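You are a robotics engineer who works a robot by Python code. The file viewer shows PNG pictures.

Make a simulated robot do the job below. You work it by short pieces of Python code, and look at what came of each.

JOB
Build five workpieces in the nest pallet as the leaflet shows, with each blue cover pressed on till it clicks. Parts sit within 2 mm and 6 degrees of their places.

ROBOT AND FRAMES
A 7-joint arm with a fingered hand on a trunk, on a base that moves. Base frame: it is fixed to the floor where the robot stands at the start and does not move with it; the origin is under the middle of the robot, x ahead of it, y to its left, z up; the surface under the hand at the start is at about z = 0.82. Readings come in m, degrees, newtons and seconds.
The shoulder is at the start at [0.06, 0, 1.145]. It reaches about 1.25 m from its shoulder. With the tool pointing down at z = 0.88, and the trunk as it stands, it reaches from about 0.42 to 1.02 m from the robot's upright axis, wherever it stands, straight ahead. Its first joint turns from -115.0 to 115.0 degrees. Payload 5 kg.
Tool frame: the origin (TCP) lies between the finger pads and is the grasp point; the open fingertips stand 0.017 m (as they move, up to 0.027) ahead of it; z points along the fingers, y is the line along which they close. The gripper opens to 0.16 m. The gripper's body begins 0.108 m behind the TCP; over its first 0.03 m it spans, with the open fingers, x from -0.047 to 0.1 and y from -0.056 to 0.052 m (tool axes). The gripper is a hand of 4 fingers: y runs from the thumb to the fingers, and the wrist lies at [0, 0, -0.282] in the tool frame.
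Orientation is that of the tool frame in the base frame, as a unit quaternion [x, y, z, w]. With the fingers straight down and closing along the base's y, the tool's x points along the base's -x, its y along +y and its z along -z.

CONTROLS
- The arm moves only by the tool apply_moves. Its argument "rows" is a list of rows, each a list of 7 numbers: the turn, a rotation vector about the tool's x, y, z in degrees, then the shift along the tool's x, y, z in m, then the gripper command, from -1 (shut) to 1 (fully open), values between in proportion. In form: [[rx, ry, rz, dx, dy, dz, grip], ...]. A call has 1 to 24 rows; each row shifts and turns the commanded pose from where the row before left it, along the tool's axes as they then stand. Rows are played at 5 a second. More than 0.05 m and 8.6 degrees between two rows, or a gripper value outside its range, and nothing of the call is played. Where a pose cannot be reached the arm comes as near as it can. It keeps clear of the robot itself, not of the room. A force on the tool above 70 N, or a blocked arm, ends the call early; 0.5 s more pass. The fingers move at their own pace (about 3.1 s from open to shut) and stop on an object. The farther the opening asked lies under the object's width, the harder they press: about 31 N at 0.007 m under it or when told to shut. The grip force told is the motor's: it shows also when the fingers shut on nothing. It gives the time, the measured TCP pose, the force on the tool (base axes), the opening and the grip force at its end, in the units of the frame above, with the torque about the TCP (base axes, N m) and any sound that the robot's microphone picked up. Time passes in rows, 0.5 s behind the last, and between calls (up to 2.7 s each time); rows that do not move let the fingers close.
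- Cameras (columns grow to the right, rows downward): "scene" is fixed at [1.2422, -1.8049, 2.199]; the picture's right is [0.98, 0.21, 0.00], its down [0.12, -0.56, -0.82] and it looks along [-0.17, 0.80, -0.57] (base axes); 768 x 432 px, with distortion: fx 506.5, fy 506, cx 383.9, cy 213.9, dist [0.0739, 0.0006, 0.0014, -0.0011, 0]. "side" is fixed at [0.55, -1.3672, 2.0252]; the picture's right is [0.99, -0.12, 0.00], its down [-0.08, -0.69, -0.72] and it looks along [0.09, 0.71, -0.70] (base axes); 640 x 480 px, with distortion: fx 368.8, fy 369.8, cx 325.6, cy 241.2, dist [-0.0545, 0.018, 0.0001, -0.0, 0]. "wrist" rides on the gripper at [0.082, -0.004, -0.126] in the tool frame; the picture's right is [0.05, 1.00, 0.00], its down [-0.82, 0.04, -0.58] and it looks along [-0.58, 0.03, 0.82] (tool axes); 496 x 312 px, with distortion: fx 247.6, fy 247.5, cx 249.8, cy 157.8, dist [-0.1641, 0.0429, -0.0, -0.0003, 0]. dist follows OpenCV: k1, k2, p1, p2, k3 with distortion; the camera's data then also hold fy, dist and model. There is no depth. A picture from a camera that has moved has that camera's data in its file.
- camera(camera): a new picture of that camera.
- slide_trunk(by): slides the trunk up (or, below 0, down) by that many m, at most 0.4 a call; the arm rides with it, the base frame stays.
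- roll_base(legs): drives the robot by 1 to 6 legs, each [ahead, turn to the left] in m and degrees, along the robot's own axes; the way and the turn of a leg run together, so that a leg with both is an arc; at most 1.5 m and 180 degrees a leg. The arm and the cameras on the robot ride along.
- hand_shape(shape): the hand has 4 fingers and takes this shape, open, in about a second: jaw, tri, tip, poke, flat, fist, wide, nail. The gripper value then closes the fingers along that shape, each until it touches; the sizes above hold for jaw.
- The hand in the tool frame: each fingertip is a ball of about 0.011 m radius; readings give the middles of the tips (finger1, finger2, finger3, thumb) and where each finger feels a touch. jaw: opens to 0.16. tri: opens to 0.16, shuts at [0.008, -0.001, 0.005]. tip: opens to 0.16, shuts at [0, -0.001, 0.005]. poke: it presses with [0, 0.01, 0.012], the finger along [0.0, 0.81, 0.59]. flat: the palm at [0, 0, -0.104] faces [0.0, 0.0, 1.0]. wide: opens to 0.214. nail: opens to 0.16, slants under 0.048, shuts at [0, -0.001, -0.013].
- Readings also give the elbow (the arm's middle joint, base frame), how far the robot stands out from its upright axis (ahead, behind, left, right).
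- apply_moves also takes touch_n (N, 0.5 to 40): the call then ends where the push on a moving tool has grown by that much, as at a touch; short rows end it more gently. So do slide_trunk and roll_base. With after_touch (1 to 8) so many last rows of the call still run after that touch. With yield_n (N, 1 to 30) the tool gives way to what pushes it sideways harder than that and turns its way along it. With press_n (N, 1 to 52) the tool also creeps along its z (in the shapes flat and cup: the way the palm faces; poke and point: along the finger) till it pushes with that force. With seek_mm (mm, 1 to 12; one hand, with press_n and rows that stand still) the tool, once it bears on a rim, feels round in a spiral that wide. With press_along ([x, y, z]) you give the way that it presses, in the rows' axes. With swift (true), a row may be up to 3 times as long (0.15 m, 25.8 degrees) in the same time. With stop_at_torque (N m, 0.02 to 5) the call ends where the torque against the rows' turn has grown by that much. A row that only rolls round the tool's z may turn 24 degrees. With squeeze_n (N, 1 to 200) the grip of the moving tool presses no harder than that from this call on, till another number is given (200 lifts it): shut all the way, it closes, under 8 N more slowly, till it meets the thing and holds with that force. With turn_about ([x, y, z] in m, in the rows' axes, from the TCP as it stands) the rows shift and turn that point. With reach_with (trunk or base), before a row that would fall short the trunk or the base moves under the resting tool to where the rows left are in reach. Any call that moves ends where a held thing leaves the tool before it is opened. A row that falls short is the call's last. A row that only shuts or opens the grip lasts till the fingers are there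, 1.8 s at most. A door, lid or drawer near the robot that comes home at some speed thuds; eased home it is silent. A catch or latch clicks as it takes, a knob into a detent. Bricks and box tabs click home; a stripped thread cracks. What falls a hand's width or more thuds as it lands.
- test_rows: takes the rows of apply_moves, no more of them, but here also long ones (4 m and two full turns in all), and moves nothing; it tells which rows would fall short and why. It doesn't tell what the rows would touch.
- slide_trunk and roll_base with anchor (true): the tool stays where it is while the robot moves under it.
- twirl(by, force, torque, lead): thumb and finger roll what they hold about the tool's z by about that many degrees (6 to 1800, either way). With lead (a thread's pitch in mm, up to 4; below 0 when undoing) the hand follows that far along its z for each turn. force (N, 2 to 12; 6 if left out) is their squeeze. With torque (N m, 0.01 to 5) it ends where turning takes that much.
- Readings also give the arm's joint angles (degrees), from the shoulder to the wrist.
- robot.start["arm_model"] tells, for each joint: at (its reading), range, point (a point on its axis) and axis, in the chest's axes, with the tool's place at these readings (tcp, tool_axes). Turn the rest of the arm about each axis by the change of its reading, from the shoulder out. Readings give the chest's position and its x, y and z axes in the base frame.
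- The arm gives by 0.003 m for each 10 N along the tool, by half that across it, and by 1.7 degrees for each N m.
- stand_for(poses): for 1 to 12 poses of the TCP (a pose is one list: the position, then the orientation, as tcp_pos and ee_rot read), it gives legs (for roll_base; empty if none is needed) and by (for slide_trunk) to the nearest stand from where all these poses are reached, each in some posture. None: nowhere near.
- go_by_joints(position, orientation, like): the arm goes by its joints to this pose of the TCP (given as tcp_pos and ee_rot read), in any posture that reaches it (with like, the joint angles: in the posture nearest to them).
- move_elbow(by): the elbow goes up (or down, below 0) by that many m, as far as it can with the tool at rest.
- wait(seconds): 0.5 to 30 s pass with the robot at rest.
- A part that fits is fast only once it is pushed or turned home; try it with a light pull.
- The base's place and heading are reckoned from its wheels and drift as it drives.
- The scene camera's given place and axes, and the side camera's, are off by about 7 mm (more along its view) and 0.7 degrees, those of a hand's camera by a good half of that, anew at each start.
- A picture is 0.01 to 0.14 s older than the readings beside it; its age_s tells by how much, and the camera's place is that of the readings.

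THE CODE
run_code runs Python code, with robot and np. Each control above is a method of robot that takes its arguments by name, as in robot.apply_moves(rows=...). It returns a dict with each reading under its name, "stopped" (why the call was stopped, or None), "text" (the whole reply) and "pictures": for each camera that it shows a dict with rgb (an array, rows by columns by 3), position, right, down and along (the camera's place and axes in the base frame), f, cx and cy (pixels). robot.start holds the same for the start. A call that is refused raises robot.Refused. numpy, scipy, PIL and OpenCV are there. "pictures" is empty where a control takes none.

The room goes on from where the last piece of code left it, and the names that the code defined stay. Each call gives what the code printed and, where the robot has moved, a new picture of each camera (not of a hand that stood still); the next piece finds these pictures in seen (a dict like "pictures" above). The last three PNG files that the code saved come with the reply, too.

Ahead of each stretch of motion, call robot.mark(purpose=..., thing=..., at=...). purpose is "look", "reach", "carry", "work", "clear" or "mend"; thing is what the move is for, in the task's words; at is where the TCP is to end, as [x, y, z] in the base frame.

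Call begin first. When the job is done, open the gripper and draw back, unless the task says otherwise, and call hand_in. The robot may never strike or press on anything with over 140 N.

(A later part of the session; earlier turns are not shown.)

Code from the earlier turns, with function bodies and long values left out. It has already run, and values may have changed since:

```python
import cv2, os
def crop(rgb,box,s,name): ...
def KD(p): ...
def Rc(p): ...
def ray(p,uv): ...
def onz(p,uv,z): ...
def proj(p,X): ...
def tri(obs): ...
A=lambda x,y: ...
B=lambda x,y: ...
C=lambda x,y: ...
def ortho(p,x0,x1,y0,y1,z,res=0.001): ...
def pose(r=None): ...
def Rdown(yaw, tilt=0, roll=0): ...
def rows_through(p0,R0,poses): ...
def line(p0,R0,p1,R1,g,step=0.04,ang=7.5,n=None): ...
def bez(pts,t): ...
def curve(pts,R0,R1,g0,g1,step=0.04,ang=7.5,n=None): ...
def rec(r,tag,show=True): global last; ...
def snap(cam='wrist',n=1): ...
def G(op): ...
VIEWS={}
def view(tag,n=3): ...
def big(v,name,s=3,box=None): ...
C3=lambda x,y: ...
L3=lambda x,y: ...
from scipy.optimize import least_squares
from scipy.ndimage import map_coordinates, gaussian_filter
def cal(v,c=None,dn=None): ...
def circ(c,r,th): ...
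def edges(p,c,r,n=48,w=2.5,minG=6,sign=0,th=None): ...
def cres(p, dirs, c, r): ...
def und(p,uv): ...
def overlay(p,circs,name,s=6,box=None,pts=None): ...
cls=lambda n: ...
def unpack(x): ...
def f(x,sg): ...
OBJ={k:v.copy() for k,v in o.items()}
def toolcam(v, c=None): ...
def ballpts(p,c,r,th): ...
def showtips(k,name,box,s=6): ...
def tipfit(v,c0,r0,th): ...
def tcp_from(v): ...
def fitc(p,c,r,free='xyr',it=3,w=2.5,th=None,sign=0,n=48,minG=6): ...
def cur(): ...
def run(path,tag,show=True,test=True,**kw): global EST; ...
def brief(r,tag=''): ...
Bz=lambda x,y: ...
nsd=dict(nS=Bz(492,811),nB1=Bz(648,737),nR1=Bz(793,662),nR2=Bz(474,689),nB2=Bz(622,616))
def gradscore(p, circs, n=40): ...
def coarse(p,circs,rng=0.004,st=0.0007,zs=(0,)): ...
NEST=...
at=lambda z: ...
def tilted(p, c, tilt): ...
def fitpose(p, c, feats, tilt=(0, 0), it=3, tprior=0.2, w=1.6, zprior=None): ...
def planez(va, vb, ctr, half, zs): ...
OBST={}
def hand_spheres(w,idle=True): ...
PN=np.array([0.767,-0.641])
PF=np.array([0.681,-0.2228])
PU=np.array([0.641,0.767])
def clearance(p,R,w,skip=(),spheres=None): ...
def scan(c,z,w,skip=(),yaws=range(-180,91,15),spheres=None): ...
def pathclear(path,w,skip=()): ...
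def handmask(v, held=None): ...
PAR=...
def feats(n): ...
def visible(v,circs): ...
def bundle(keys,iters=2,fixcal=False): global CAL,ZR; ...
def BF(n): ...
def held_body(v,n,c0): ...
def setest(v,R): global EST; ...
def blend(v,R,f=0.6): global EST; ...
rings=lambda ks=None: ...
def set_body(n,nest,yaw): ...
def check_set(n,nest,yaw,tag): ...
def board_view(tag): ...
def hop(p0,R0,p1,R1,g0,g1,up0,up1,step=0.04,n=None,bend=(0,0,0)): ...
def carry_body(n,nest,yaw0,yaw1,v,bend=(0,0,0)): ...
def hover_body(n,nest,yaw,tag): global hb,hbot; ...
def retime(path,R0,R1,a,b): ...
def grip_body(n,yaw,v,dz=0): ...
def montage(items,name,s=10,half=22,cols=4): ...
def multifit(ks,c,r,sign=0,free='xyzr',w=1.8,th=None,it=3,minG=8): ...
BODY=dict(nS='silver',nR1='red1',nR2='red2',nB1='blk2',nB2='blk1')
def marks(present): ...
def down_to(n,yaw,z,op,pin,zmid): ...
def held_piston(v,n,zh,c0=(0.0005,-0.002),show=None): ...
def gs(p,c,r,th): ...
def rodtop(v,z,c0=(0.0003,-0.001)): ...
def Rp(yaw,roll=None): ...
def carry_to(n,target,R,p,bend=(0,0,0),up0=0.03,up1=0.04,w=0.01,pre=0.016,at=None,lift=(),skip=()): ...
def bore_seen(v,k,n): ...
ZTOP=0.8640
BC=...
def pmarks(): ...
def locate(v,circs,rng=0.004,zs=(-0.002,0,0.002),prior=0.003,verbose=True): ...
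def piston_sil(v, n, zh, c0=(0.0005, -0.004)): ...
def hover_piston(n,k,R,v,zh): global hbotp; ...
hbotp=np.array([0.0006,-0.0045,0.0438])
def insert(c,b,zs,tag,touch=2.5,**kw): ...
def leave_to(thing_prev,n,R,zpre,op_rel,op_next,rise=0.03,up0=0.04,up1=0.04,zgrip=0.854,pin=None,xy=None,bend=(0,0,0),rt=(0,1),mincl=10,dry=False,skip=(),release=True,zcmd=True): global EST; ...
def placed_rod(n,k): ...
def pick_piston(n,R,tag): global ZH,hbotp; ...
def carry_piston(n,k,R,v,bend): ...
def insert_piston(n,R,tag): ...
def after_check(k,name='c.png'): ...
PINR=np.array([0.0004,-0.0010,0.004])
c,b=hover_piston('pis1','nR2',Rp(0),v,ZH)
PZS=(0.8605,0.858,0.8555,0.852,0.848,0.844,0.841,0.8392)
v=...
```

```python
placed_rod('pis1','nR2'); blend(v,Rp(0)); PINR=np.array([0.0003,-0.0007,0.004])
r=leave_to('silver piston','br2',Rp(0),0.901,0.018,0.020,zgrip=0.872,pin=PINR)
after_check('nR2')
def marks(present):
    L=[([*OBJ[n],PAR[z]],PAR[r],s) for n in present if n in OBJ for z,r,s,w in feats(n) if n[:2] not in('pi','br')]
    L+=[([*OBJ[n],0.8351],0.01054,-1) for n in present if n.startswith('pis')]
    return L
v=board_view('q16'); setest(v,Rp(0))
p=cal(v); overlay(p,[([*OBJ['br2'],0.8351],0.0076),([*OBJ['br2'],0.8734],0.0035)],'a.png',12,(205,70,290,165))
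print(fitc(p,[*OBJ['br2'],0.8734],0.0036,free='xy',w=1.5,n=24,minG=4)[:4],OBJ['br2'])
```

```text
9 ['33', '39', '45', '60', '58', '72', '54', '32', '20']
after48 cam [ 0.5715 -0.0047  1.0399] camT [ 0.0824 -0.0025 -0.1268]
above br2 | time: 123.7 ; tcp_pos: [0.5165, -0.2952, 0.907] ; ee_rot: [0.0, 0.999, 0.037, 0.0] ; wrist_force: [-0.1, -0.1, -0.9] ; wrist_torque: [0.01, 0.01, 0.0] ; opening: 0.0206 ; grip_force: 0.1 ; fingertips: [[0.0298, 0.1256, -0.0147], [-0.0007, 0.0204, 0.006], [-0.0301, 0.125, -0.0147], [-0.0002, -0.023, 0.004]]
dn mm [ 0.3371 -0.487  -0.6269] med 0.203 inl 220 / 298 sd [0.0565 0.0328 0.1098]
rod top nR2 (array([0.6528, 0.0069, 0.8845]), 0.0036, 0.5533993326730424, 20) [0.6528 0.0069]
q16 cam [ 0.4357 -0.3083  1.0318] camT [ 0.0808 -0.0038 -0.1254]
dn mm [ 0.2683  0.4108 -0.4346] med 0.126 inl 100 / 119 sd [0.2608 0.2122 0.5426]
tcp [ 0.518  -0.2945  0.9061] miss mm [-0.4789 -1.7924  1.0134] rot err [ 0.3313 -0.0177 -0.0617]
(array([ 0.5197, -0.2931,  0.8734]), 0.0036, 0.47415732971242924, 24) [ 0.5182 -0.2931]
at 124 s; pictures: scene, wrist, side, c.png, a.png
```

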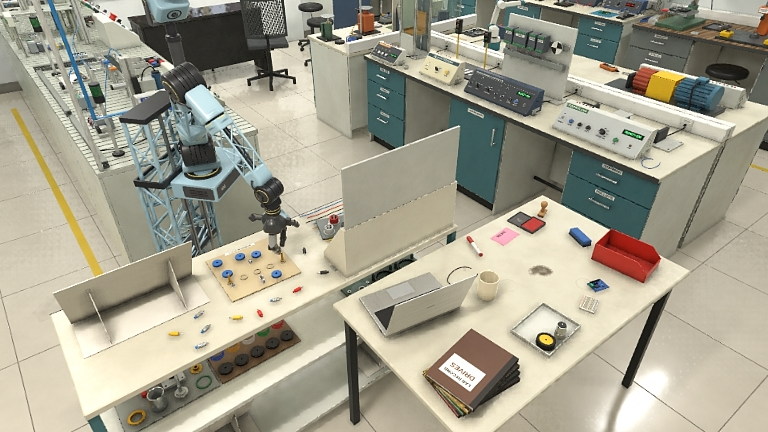

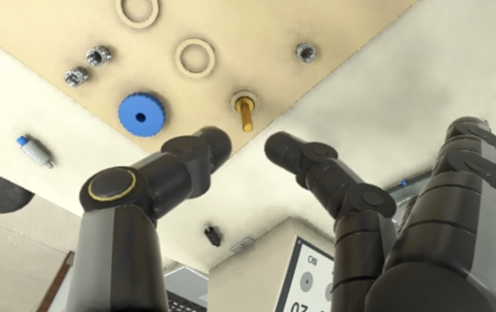

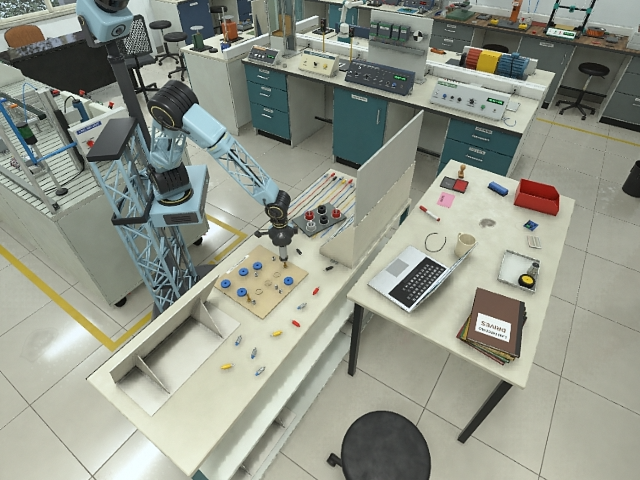

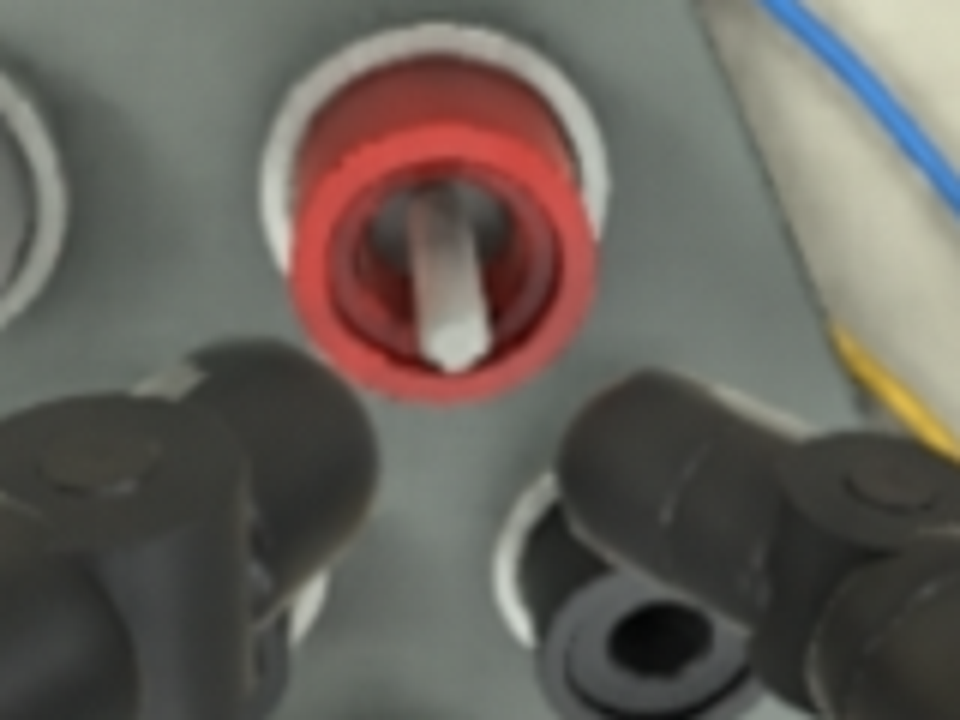

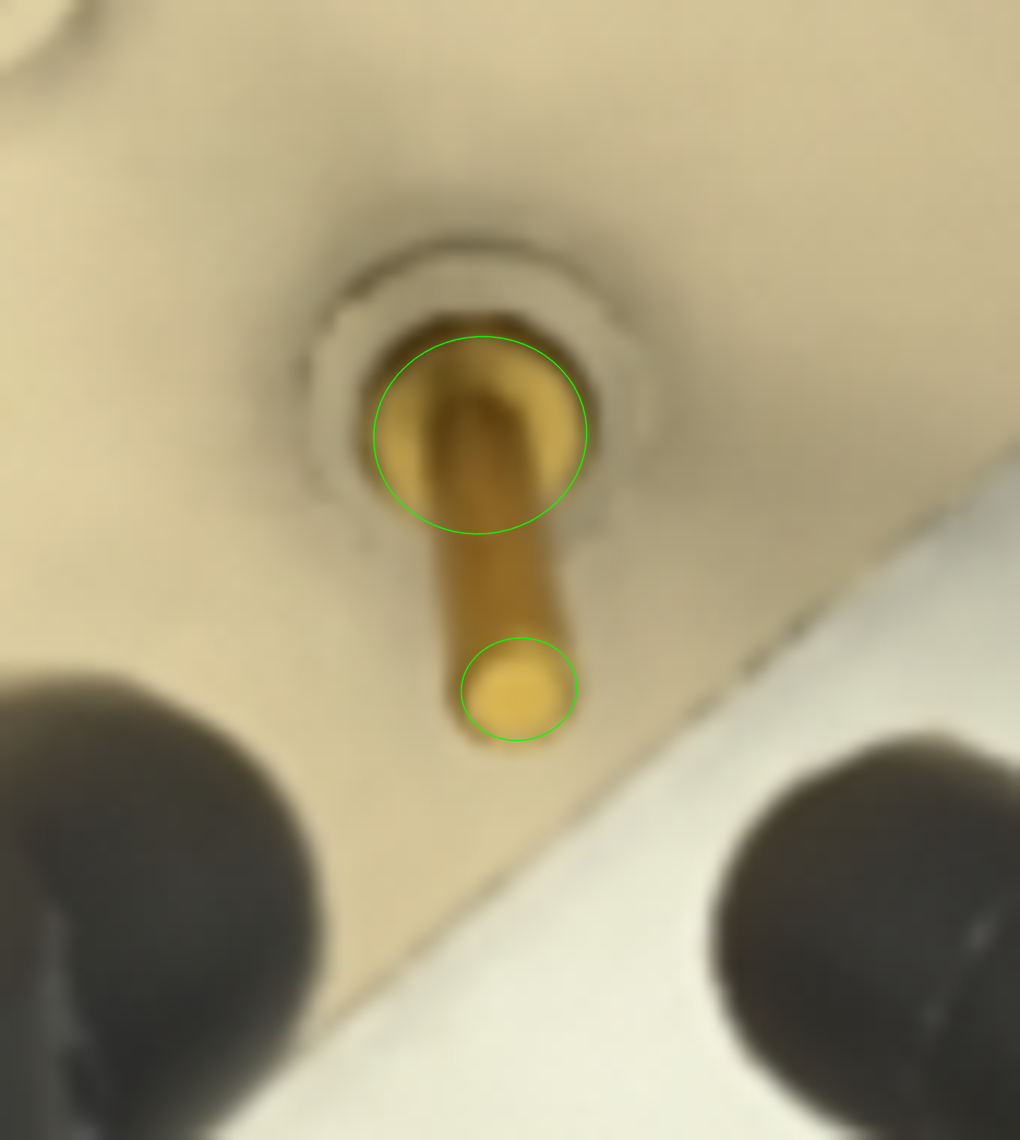

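```python
# the empty collars serve as landmarks too
for n,ks in (('pis3',['q4','q16']),('pis2',['q16'])):
    print(n,multifit(ks,[*OBJ[n],0.831],0.0150,free='zr',w=2,minG=4),multifit(ks,[*OBJ[n],0.831],0.0113,free='zr',w=2,minG=4))
OBJ['br2']=np.array([0.5184,-0.2934])
v=pick_piston('br2',Rp(0),'q17')
print(scan(BC['nB1'],0.883,0.018,('blk2',),range(-20,21,5)))
r=carry_piston('br2','nB1',Rp(0),v,(-0.06,0.04,0))
v=view('q18'); c,b=hover_piston('br2','nB1',Rp(0),v,ZH)
```

```text
pis3 (array([ 0.4798, -0.3338,  0.8321]), 0.01527, 0.103, 69) (array([ 0.4798, -0.3338,  0.8319]), 0.0116, 0.119, 72)
pis2 (array([ 0.4414, -0.3746,  0.8316]), 0.01531, 0.118, 19) (array([ 0.4414, -0.3746,  0.8311]), 0.0116, 0.051, 20)
grip br2 | time: 126.2 ; tcp_pos: [0.5164, -0.2911, 0.8699] ; ee_rot: [0.0, 0.999, 0.037, 0.0] ; wrist_force: [-0.2, -0.2, -0.3] ; wrist_torque: [0.0, 0.01, 0.01] ; opening: 0.0044 ; grip_force: 7.8 ; fingertips: [[0.0302, 0.113, -0.0052], [0.0, 0.0112, 0.0055], [-0.0303, 0.113, -0.0058], [-0.0001, -0.0144, 0.0034]] ; touch: [-, [-0.0024, 0.0033, 0.0055], -, [-0.0016, -0.0041, 0.0051]]
q17 cam [ 0.4345 -0.3048  0.9967] camT [ 0.0819 -0.0043 -0.1275]
dn mm [ 0.1347 -0.5439 -1.1903] med 0.099 inl 80 / 95 sd [0.3209 0.2581 0.5322]
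tcp [ 0.5171 -0.292   0.8705] miss mm [-1.6094  1.0021 -1.583 ] rot err [ 0.2853 -0.2058 -0.0264]
head in tool [-0.0012 -0.0041  0.0352] rod top [-0.0012 -0.0007 -0.0031]
-20:3blk1 -15:3blk1 -10:3blk1 -5:5blk1 0:8 5:5blk1 10:3blk1 15:3blk1 20:3blk1
14 ['0.875', '0.887', '0.915', '0.934', '0.941', '0.946', '0.948', '0.950', '0.950', '0.949', '0.944', '0.926', '0.915', '0.910'] ['33', '44', '69', '86', '90', '78', '63', '63', '54', '49', '51', '43', '32', '27']
carry br2 | time: 129.6 ; tcp_pos: [0.7174, -0.0325, 0.9105] ; ee_rot: [0.001, 0.999, 0.034, -0.001] ; wrist_force: [-0.1, 1.2, -0.5] ; wrist_torque: [-0.03, -0.04, -0.04] ; opening: 0.0051 ; grip_force: 7.9 ; fingertips: [[0.0299, 0.0954, 0.0051], [-0.0001, 0.0105, 0.0062], [-0.0287, 0.0949, 0.0052], [0.0002, -0.0149, 0.0028]] ; touch: [-, [-0.002, 0.0024, 0.0044], -, [-0.0018, -0.005, 0.0039]]
q18 cam [ 0.6361 -0.0461  1.0365] camT [ 0.0815 -0.0052 -0.1265]
dn mm [ 0.5282  1.0406 -0.2772] med 0.167 inl 247 / 310 sd [0.0327 0.0235 0.0746]
body nB1 [ 0.719  -0.0337  0.864 ] res 0.26 35 nest [ 0.7195 -0.0333]
head sil (array([ 0.0036, -0.0034,  0.0412]), 0.0076, 0.12037753660555096, 35) free r (array([ 0.0033, -0.0033,  0.0412]), np.float64(0.007931453253133956), 0.07450029932178023)
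tcp [ 0.7185 -0.0331  0.9106] miss mm [ 0.3569 -0.9915  0.2944] rot err [-0.2998  0.0676 -0.0862]
top [-0.0007 -0.0006 -0.0031] axis [-0.0925  0.0016 -0.9957] bottom [ 0.715  -0.0338  0.8684] off mm [-4.002  -0.1046]
at 130 s; pictures: scene, wrist, side, b.png, a.png
```

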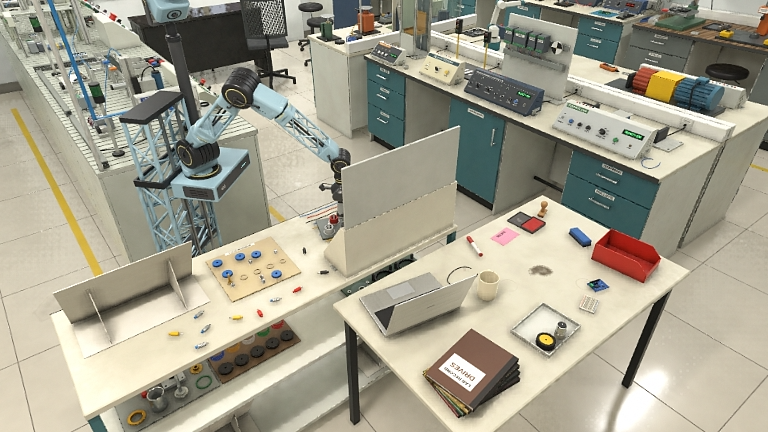

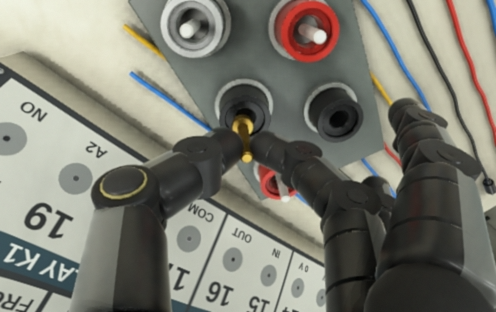

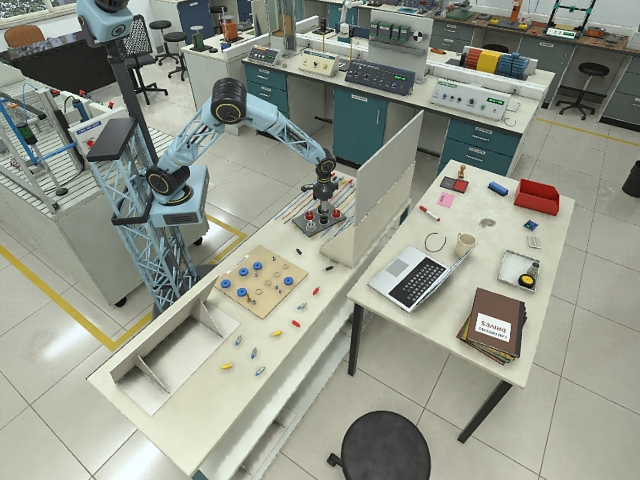

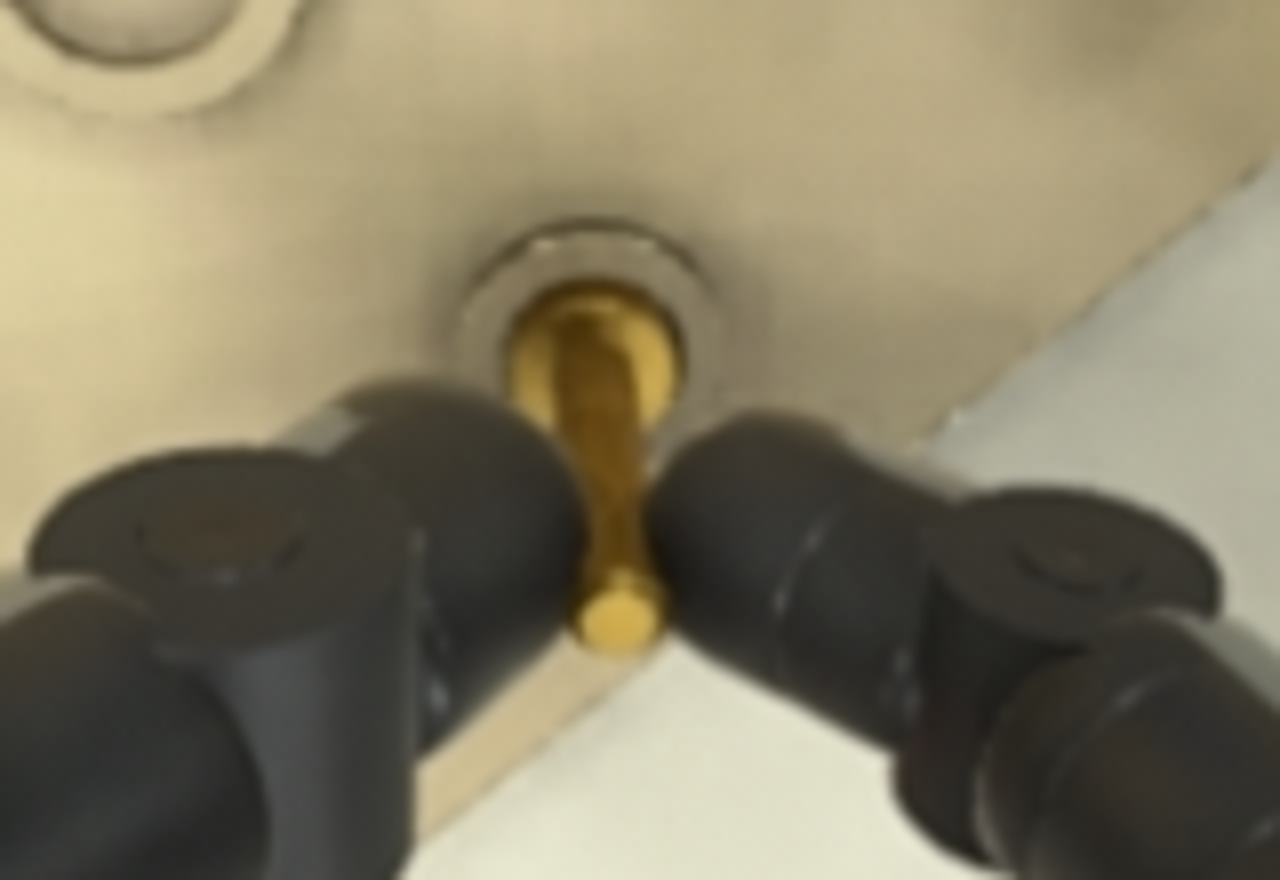

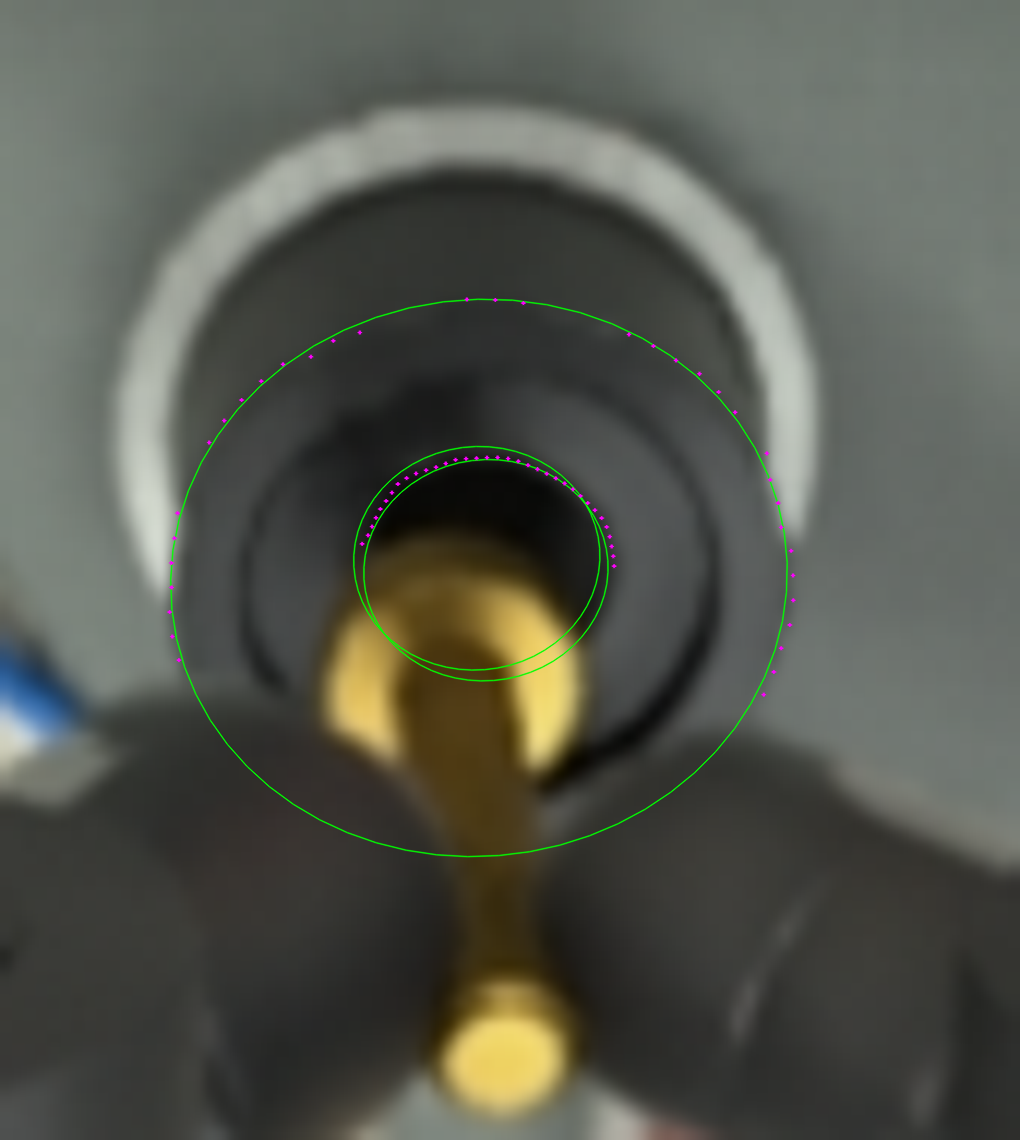

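```python
def piston_sil(v,n,zh,c0=None):
    t=toolcam(v)
    if n.startswith('br'):
        t=dict(t); f=v['rgbf']; t['rgbf']=np.repeat((f[...,0]-f[...,2])[...,None],3,2)
    rh=0.0104 if n.startswith('pis') else 0.0078; z=zh+0.006; c0=hbotp[:2]
    th=np.radians(np.linspace(-80,80,36))
    best=max(((gs(t,[c0[0]+dx,c0[1]+dy,z],rh,th),dx,dy) for dx in np.arange(-0.001,0.0021,0.0005) for dy in np.arange(-0.002,0.0021,0.0005)))
    b=fitc(t,[c0[0]+best[1],c0[1]+best[2],z],rh,free='xyr',w=1.0,th=th,sign=-1); a=fitc(t,b[0],rh,free='xy',w=1.0,th=th,sign=-1)
    th2=np.radians(np.r_[np.linspace(-110,-40,14),np.linspace(40,120,16)])
    top=fitc(t,[a[0][0],a[0][1]+0.0004,zh],rh,free='xyr',w=1.5,th=th2,sign=-1)
    print('head sil',a[:4],'free r',b[:3],'top face',top[:3]); return (a[0]+b[0])/2+[0,-0.0001,0.001],np.r_[a[4],top[4]]
hbotp=np.array([-0.0012,-0.005,0.0422])
c,b=hover_piston('br2','nB1',Rp(0),VIEWS['q18'],ZH)
p=cal(VIEWS['q18']); print(fitc(p,[*c,ZTOP-0.00475],0.00815,free='xy',w=1.3,sign=1,th=np.radians(np.linspace(90,235,25)))[:4])
```

```text
dn mm [ 0.5282  1.0406 -0.2772] med 0.167 inl 247 / 310 sd [0.0327 0.0235 0.0746]
body nB1 [ 0.719  -0.0337  0.864 ] res 0.26 35 nest [ 0.7195 -0.0333]
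Traceback (most recent call last):
  File "code49", line 33, in hover_piston
    hbotp,E2=piston_sil(v,n,zh); tp=rodtop(v,zh-0.0383); pt,Rt=setest(v,R)
             ~~~~~~~~~~^^^^^^^^
  File "code57", line 9, in piston_sil
    b=fitc(t,[c0[0]+best[1],c0[1]+best[2],z],rh,free='xyr',w=1.0,th=th,sign=-1); a=fitc(t,b[0],rh,free='xy',w=1.0,th=th,sign=-1)
                                                                                   ~~~~^^^^^^^^^^^^^^^^^^^^^^^^^^^^^^^^^^^^^^^^^
  File "code15", line 5, in fitc
    E=edges(p,c,r,n=n,w=w if i==0 else min(w,1.5),th=th,sign=sign,minG=minG); D=und(p,E)
                                                                                ~~~^^^^^
  File "code11", line 39, in und
    K,D=KD(p); u=cv2.undistortPointsIter(np.array(uv,float).reshape(-1,1,2),K,D,None,None,(3,100,1e-10)).reshape(-1,2); return np.c_[u,np.ones(len(u))]
                 ~~~~~~~~~~~~~~~~~~~~~~~^^^^^^^^^^^^^^^^^^^^^^^^^^^^^^^^^^^^^^^^^^^^^^^^^^^^^^^^^^^^^^^^
cv2.error: OpenCV(4.12.0) /io/opencv/modules/calib3d/src/undistort.dispatch.cpp:347: error: (-215:Assertion failed) CV_IS_MAT(_src) && CV_IS_MAT(_dst) && (_src->rows == 1 || _src->cols == 1) && (_dst->rows == 1 || _dst->cols == 1) && _src->cols + _src->rows - 1 == _dst->rows + _dst->cols - 1 && (CV_MAT_TYPE(_src->type) == CV_32FC2 || CV_MAT_TYPE(_src->type) == CV_64FC2) && (CV_MAT_TYPE(_dst->type) == CV_32FC2 || CV_MAT_TYPE(_dst->type) == CV_64FC2) in function 'cvUndistortPointsInternal'
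at 130 s; pictures: none, as the robot has not moved
```

```python
def brass_head(v,zh,c0):
    t=dict(toolcam(v)); f=v['rgbf']; t['rgbf']=np.repeat((f[...,0]-f[...,2])[...,None],3,2); rh=0.0077
    th=np.radians(np.linspace(-115,115,40))
    best=max(((gs(t,[c0[0]+dx,c0[1]+dy,zh],rh,th),dx,dy) for dx in np.arange(-0.002,0.0021,0.0005) for dy in np.arange(-0.002,0.0021,0.0005)))
    top=fitc(t,[c0[0]+best[1],c0[1]+best[2],zh],rh,free='xyr',w=1.3,th=th,sign=-1)
    # outline: where the brass colour ends on the near side
    u=proj(t,top[0]+[0.0077,0,0.006]); s=np.arange(-5,5,0.1); pr=map_coordinates(t['rgbf'][...,0],[u[1]+s,np.full(len(s),u[0])],order=3)
    print('top face',top[:4],'profile',pr[::5].round(0))
    return top,t
top,t=brass_head(VIEWS['q18'],ZH,(-0.0012,-0.005))
print(brass_head(VIEWS['q17'],ZH,(-0.0012,-0.004))[0][:2])
overlay(toolcam(VIEWS['q18']),[(top[0],top[1]),(top[0]+[0,-0.0004,0.006],0.0077)],'a.png',16,(220,100,270,170),pts=top[4])
```

```text
top face (array([-0.0013, -0.0051,  0.0352]), np.float64(0.007626573236542767), 0.05788746997527157, 38) profile [ 2.  2.  2.  2.  2.  2.  3.  5.  7. 11. 15. 20. 25. 31. 36. 41. 46. 52. 58. 63.]
top face (array([-0.0003, -0.0042,  0.0352]), np.float64(0.007435226268579516), 0.18215667516853618, 40) profile [38. 38. 38. 39. 41. 42. 44. 44. 44. 44. 43. 43. 44. 45. 47. 51. 57. 63. 69. 75.]
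(array([-0.0003, -0.0042,  0.0352]), np.float64(0.007435226268579516))
at 130 s; pictures: a.png
```

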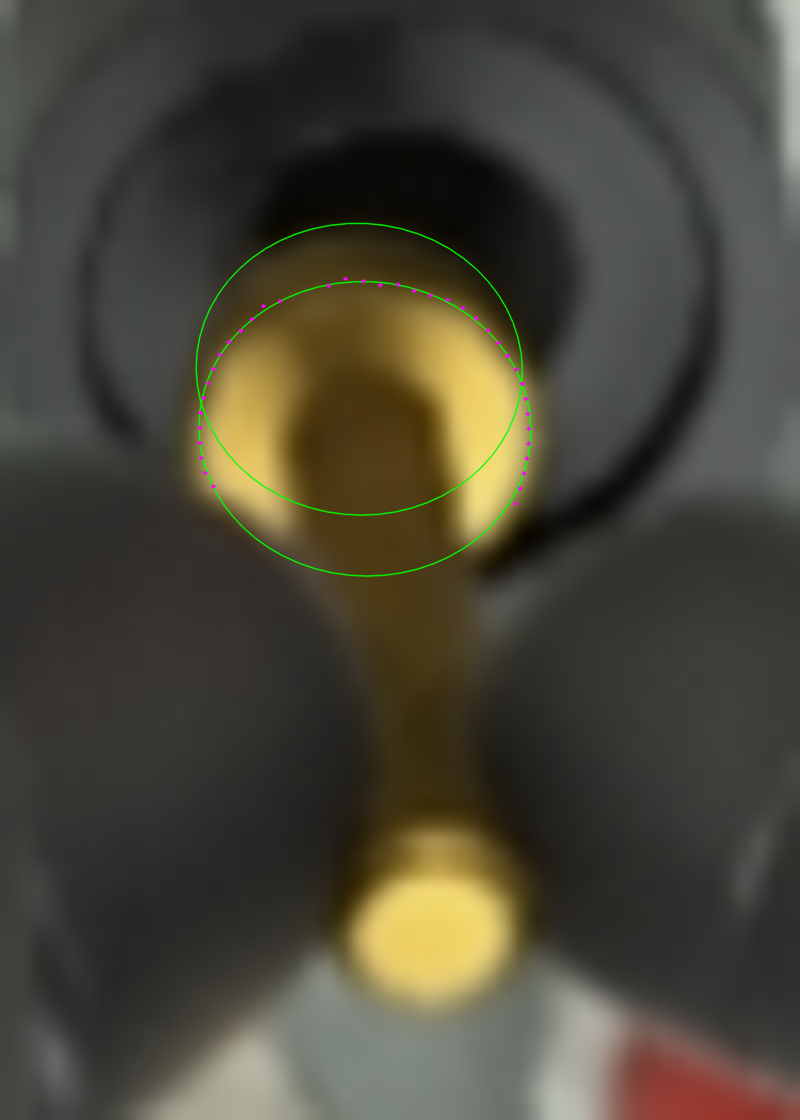

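```python
def hover_brass(n,k,R,v,zh,name='a.png'):
    global hbotp
    v['held']=[(hbotp-[0,0,0.007],0.008),(hbotp,0.008),(np.array([0,-0.001,-0.002]),0.004)]
    locate(v,visible(v,pmarks())); c,E=bore_seen(v,k,BODY[k]); c=(c+2*BC[k])/3
    top,t=brass_head(v,zh,hbotp[:2]+[0,0.0006]); hbotp=top[0]+[0,-0.0007,0.007]; pt,Rt=setest(v,R)
    b=pt+Rt.apply(hbotp); print('bottom',b,'off mm',(b[:2]-c)*1e3)
    p=cal(v); overlay(p,[([*c,ZTOP],PAR['r_body']),([*c,ZTOP-0.00475],0.00815),(b+[0,0,0.001],0.0077),(pt+Rt.apply(top[0]),0.0077)],name,12,(205,70,290,165))
    return c,b
hbotp=np.array([-0.0013,-0.0058,0.0422]); BC['nB1']=np.array([0.7194,-0.0335])
c,b=hover_brass('br2','nB1',Rp(0),VIEWS['q18'],ZH)
r=insert(c,b,(0.866,0.863),'line up br2')
v=view('q19'); c,b=hover_brass('br2','nB1',Rp(0),v,ZH)
```

```text
dn mm [ 0.5315  1.0483 -0.2858] med 0.167 inl 250 / 312 sd [0.0326 0.0239 0.0744]
body nB1 [ 0.7203 -0.0335  0.864 ] res 0.336 43 nest [ 0.7195 -0.0333]
top face (array([-0.0013, -0.0051,  0.0352]), np.float64(0.007626577149493277), 0.057952454180893676, 38) profile [ 2.  2.  2.  2.  2.  2.  3.  5.  7. 11. 15. 20. 25. 31. 36. 41. 46. 52. 58. 63.]
tcp [ 0.7185 -0.0331  0.9106] miss mm [ 0.0033  0.0078 -0.0087] rot err [-0.2998  0.0676 -0.0862]
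bottom [ 0.7198 -0.0361  0.8682] off mm [ 0.0601 -2.5812]
line up br2 | time: 130.9 ; tcp_pos: [0.7177, -0.0305, 0.9052] ; ee_rot: [0.002, 0.999, 0.034, -0.001] ; wrist_force: [0.2, -0.6, 0.4] ; wrist_torque: [-0.03, 0.02, 0.01] ; opening: 0.0051 ; grip_force: 8.0 ; fingertips: [[0.0299, 0.0954, 0.0051], [-0.0001, 0.0105, 0.0062], [-0.0287, 0.0949, 0.0052], [0.0002, -0.0149, 0.0028]] ; touch: [-, [-0.001, 0.0021, 0.0044], -, [-0.002, -0.0051, 0.0041]]
q19 cam [ 0.6371 -0.0411  1.0303] camT [ 0.0808 -0.0024 -0.1254]
dn mm [ 0.0519 -0.7223  0.4653] med 0.198 inl 243 / 302 sd [0.0321 0.0257 0.081 ]
body nB1 [ 0.7202 -0.0333  0.864 ] res 0.258 50 nest [ 0.7195 -0.0333]
top face (array([-0.0014, -0.0051,  0.0352]), np.float64(0.00761952986240936), 0.09417600804290788, 40) profile [-0.  0.  1.  1.  1.  1.  2.  3.  5.  8. 12. 18. 23. 28. 33. 38. 43. 49. 55. 60.]
tcp [ 0.7188 -0.0296  0.9051] miss mm [ 0.3893  0.8456 -0.3565] rot err [-0.2641  0.1466 -0.0026]
bottom [ 0.7201 -0.0326  0.8626] off mm [0.4094 0.8093]
at 131 s; pictures: scene, wrist, side, a.png
```

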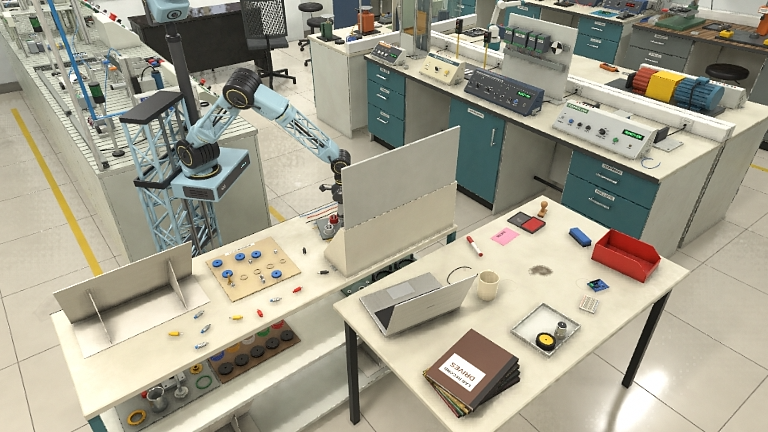

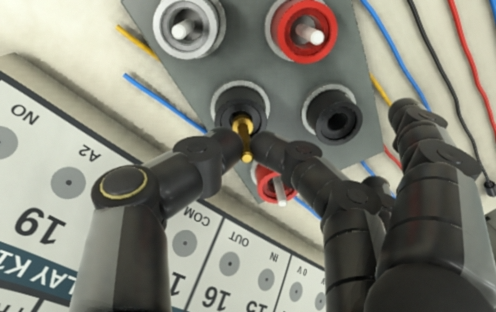

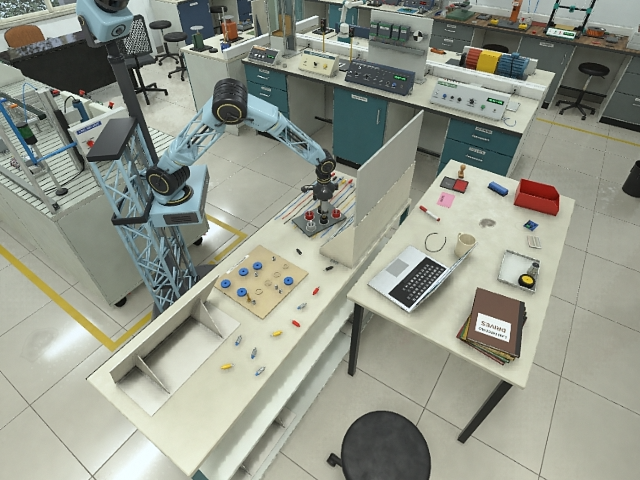

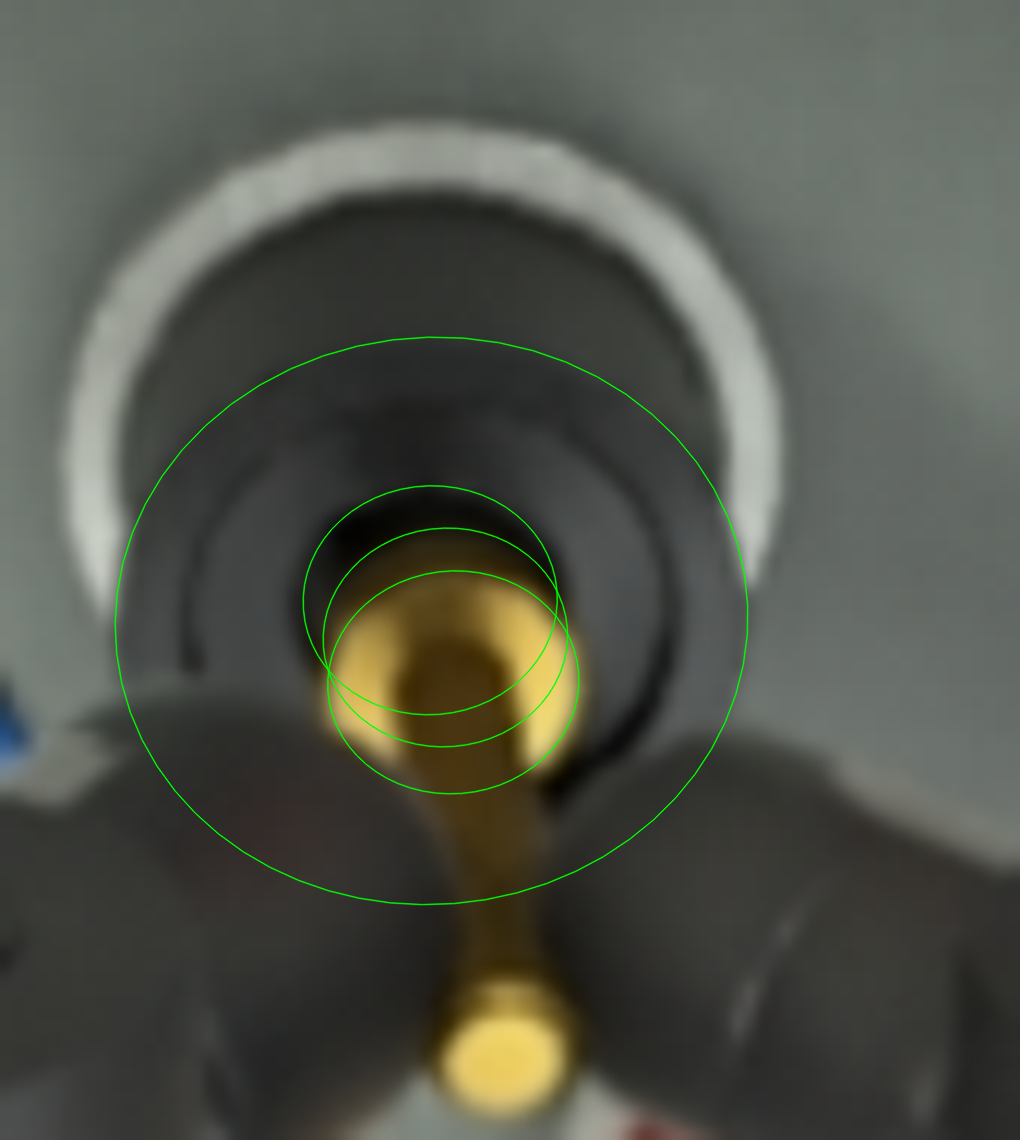

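```python
b=b-np.r_[(b[:2]-c)*0.2,0]
PZS=(0.8605,0.858,0.8555,0.852,0.848,0.844,0.842,0.8405)
v,bz=insert_piston('br2',Rp(0),'q20')
```

```text
insert br2 | time: 132.8 ; tcp_pos: [0.7183, -0.0305, 0.8837] ; ee_rot: [0.002, 0.999, 0.034, -0.001] ; wrist_force: [0.4, -0.3, -0.2] ; wrist_torque: [0.04, -0.02, 0.01] ; opening: 0.0051 ; grip_force: 8.2 ; fingertips: [[0.0299, 0.0954, 0.0051], [-0.0001, 0.0105, 0.0062], [-0.0287, 0.0949, 0.0052], [0.0002, -0.0149, 0.0028]] ; touch: [-, [-0.0021, 0.0023, 0.0046], -, [-0.0024, -0.0049, 0.0037]]
q20 cam [ 0.6371 -0.0421  1.0094] camT [ 0.0814 -0.0034 -0.126 ]
dn mm [-0.0365 -0.3399 -0.3271] med 0.209 inl 207 / 266 sd [0.0333 0.0243 0.0659]
tcp [ 0.719  -0.0301  0.8836] miss mm [0.5347 0.1478 0.6515] rot err [-0.1986  0.0134 -0.0208]
bottom [ 0.7204 -0.0331  0.8412] top [-0.001  -0.0007 -0.0031]
at 133 s; pictures: scene, wrist, side, b.png
```

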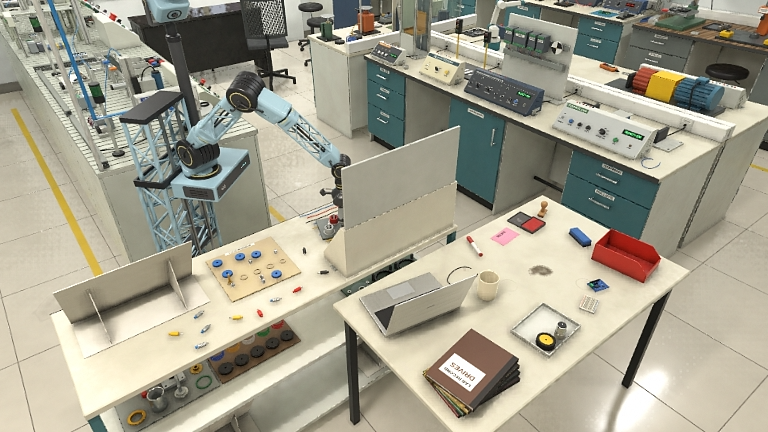

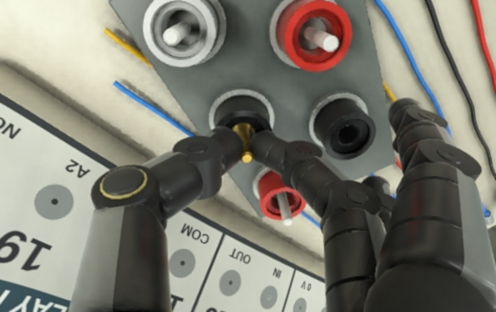

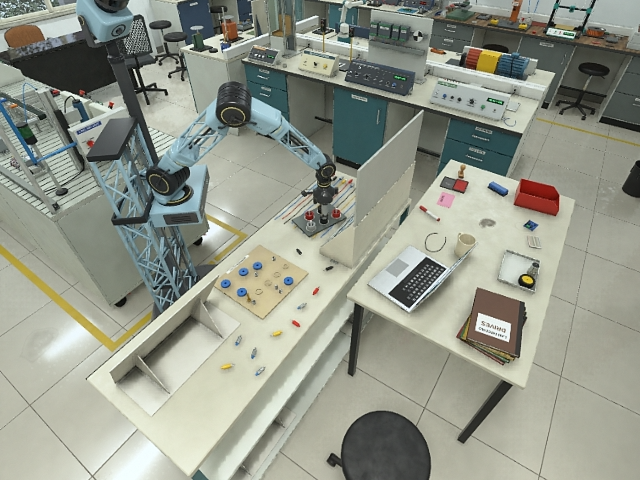

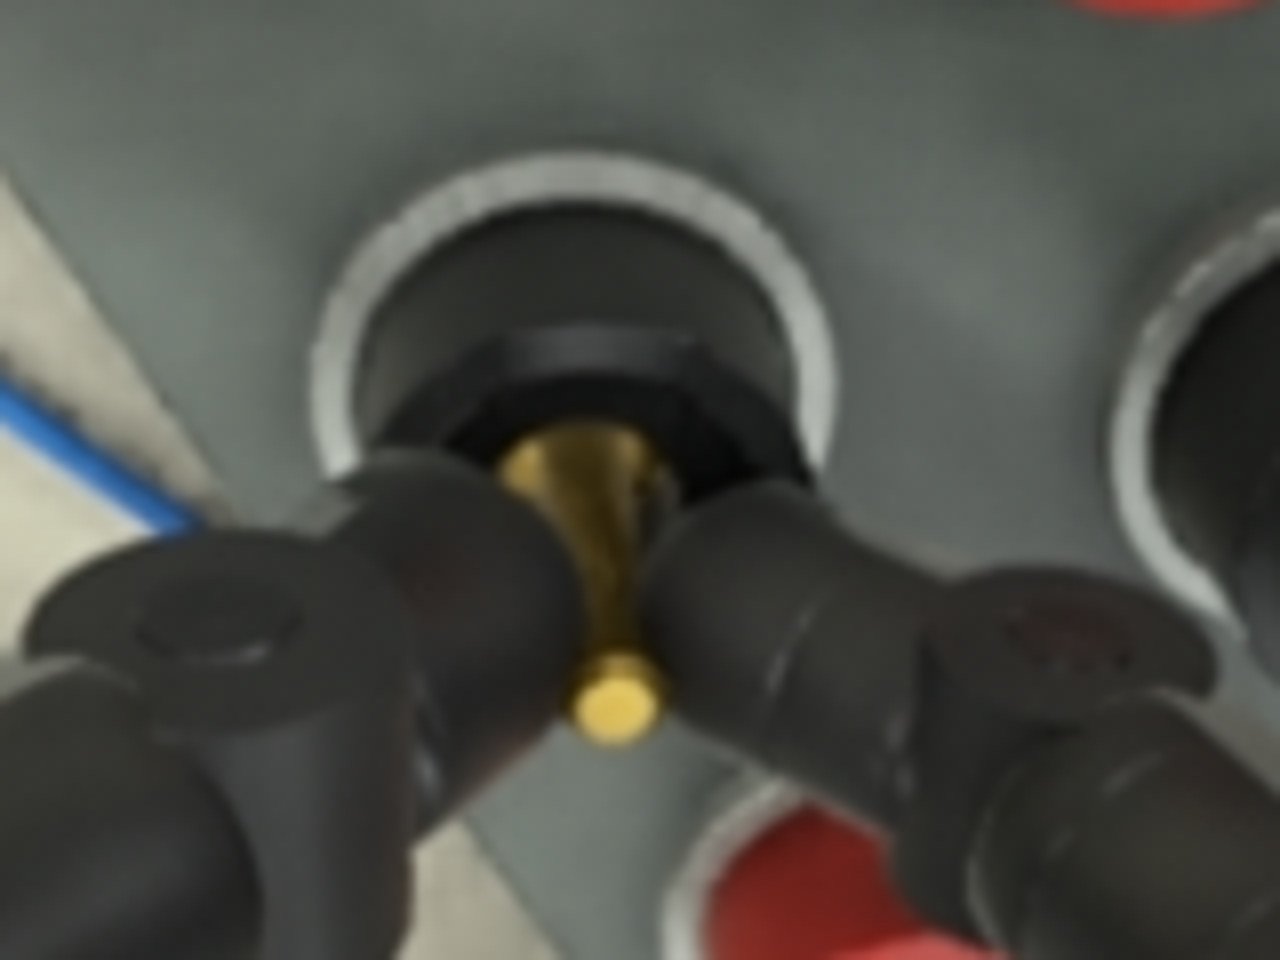

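```python
sdn=snap('side',3); scn=snap('scene',3)
def blue_blobs(p):
    f=p['rgbf']; m=((f[...,2]-f[...,0])>70)&(f[...,2]>120); n,l,st,ce=cv2.connectedComponentsWithStats(m.astype(np.uint8)); return [ce[i] for i in range(1,n) if st[i,4]>25]
FIX={}
for nm,p in (('side',sdn),('scene',scn)):
    bl=np.array(blue_blobs(p)); X=np.array([[*OBJ[f'cov{i}'],0.838] for i in range(1,6)]); u=proj(p,X)
    off=np.median([bl[np.argmin(np.linalg.norm(bl-q,axis=1))]-q for q in u],0); U=np.array([bl[np.argmin(np.linalg.norm(bl-q-off,axis=1))] for q in u])
    XX,UU=X,U
    if nm=='side':
        XX=np.r_[X,[[*NEST[k],0.839] for k in nsd]]; UU=np.r_[U,list(nsd.values())]
    s=least_squares(lambda c:np.r_[((proj(cal(p,c,np.zeros(3)),XX)-UU)/0.3).ravel(),c[:3]/0.007,c[3:]/0.012],np.zeros(6),x_scale=1e-3)
    FIX[nm]=s.x; print(nm,off,s.x,np.abs(s.fun[:-6]).max()*0.3)
sd2=cal(sdn,FIX['side'],np.zeros(3)); sc2=cal(scn,FIX['scene'],np.zeros(3))
for n,o in dict(topR=[(sc2,A(605,285)),(sd2,B(557,540))],topL=[(sc2,A(55,492)),(sd2,B(121,932))],back2=[(sc2,A(680,524)),(sd2,B(640,735))],panelTop=[(sc2,(341,168)),(sd2,B(1110,122))]).items(): print(n,*tri(o))
print(onz(cal(VIEWS['k5']),C3(50,412),0.825))
for y in (0,-5,-10,-15): print(y,clearance(np.r_[OBJ['br1'],0.872],Rp(y),0.02,('br1',)))
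```

```text
side [-3.3951 -2.3812] [ 0.0018  0.002  -0.0043 -0.0058  0.0088  0.0052] 0.24084172364845813
scene [-6.4507 -0.7865] [ 0.0016  0.0017  0.0018 -0.0009  0.0109 -0.0003] 0.2296710891775149
topR [ 0.303  -0.5346  1.0857] [array([ 0.1, -0.1]), array([-0. ,  0.1])]
topL [ 0.0289 -0.8475  1.0814] [array([-0.2,  0.1]), array([ 0.2, -0.2])]
back2 [ 0.3292 -0.5532  0.8175] [array([-0.,  0.]), array([ 0., -0.])]
panelTop [ 0.7997 -0.3233  1.3188] [array([-0.2,  0.8]), array([ 0.1, -0.8])]
[ 0.1903 -0.4271  0.825 ]
0 (np.float64(0.008399237165719144), 'stand')
-5 (np.float64(0.012564567830767785), 'sp1')
-10 (np.float64(0.013965624035321542), 'sp1')
-15 (np.float64(0.013450175391140864), 'stand')
at 133 s; pictures: none, as the robot has not moved
```

```python
def clearance(p,R,w,skip=(),spheres=None):
    H=hand_spheres(w) if spheres is None else spheres; X=R.apply(H[:,:3])+p; r=H[:,3]; best=(9,None)
    for n,L in OBST.items():
        if n in skip: continue
        for c,Rr,top in L:
            h=np.maximum(np.linalg.norm(X[:,:2]-c,axis=1)-Rr,0); v=np.maximum(X[:,2]-top,0); d=(np.hypot(h,v)-r).min()
            if d<best[0]: best=(d,n)
    a=(X[:,:2]-PF)@PN; u=(X[:,:2]-PF)@PU
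    d1=np.maximum(np.maximum(-a*0.842+(X[:,2]-0.851)*0.539,-a),-u); d1=np.minimum(d1,np.maximum(np.maximum(0.137-a,-u),X[:,2]-1.33))
    d=(d1-r).min()
    if d<best[0]: best=(d,'panel')
    o=np.array([0.19,-0.427,0.825]); e1=np.array([0.303,-0.535,1.086])-o; L=np.linalg.norm(e1); e1/=L; e2=np.array([-0.659,-0.752,0])
    q=X-o; cp=np.clip(q@e1,0,L)[:,None]*e1+np.clip(q@e2,0,0.42)[:,None]*e2
    d=(np.linalg.norm(q-cp,axis=1)-0.005-r).min()
    if d<best[0]: best=(d,'stand')
    return best
def marks(present):
    L=[([*OBJ[n],PAR[z]],PAR[r],s) for n in present if n in OBJ for z,r,s,w in feats(n) if n[:2] not in('pi','br')]
    L+=[([*OBJ[n],0.8319],rr,0) for n in ('pis1','pis2','pis3') for rr in (0.0153,0.0116)]
    return L
placed_rod('br2','nB1')
for y in (-10,-20,-25,-30,-40): print(y,clearance(np.r_[OBJ['br1'],0.872],Rp(y),0.02,('br1','sp1')),clearance(np.r_[OBJ['br1'],0.93],Rp(y),0.02,('br1','sp1')))
blend(v,Rp(0))
r=leave_to('brass piston','br1',Rp(-25),0.901,0.018,0.020,zgrip=0.872,pin=PINR,bend=(-0.05,0.04,0),rt=(0.1,0.85))
after_check('nB1')
v=board_view('q21'); setest(v,Rp(-25))
p=cal(v); overlay(p,[([*OBJ['br1'],0.8351],0.0076),([*OBJ['br1'],0.8734],0.0038)],'a.png',12,(205,70,290,165))
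```

```text
-10 (np.float64(0.0159142926347147), 'stand') (np.float64(0.02664712293884902), 'stand')
-20 (np.float64(0.023662475054561084), 'cov2') (np.float64(0.025782135698337982), 'stand')
-25 (np.float64(0.024633830992720877), 'cov2') (np.float64(0.025455785076211476), 'stand')
-30 (np.float64(0.025276312170126086), 'sp2') (np.float64(0.025204530549259044), 'stand')
-40 (np.float64(0.02510978625608432), 'sp3') (np.float64(0.02493617385915231), 'stand')
15 ['36', '40', '42', '54', '53', '68', '91', '83', '83', '85', '82', '80', '52', '31', '20']
after54 cam [ 0.6368 -0.043   1.0381] camT [ 0.0799 -0.0036 -0.1263]
above br1 | time: 138.6 ; tcp_pos: [0.3605, -0.4567, 0.9057] ; ee_rot: [0.218, 0.975, 0.035, 0.009] ; wrist_force: [0.9, -0.1, 0.6] ; wrist_torque: [-0.01, 0.03, 0.02] ; opening: 0.018 ; grip_force: 0.0 ; fingertips: [[0.0303, 0.1237, -0.0153], [-0.0004, 0.0205, 0.0069], [-0.0304, 0.1249, -0.0146], [0.0002, -0.0223, 0.0051]]
dn mm [-0.0204 -0.0289 -0.1036] med 0.194 inl 273 / 362 sd [0.0347 0.0235 0.0703]
rod top nB1 (array([ 0.7186, -0.0329,  0.8845]), 0.0036, 0.2618081911543838, 21) [ 0.7194 -0.0335]
q21 cam [ 0.2817 -0.4319  1.031 ] camT [ 0.0816 -0.002  -0.126 ]
dn mm [-0.48   -0.4033 -0.7553] med 0.154 inl 428 / 486 sd [0.0406 0.0381 0.0741]
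tcp [ 0.3614 -0.4553  0.9051] miss mm [-3.346   0.1149  0.0803] rot err [ 0.0141 -0.2109  0.0094]
at 139 s; pictures: scene, wrist, side, c.png, a.png
```

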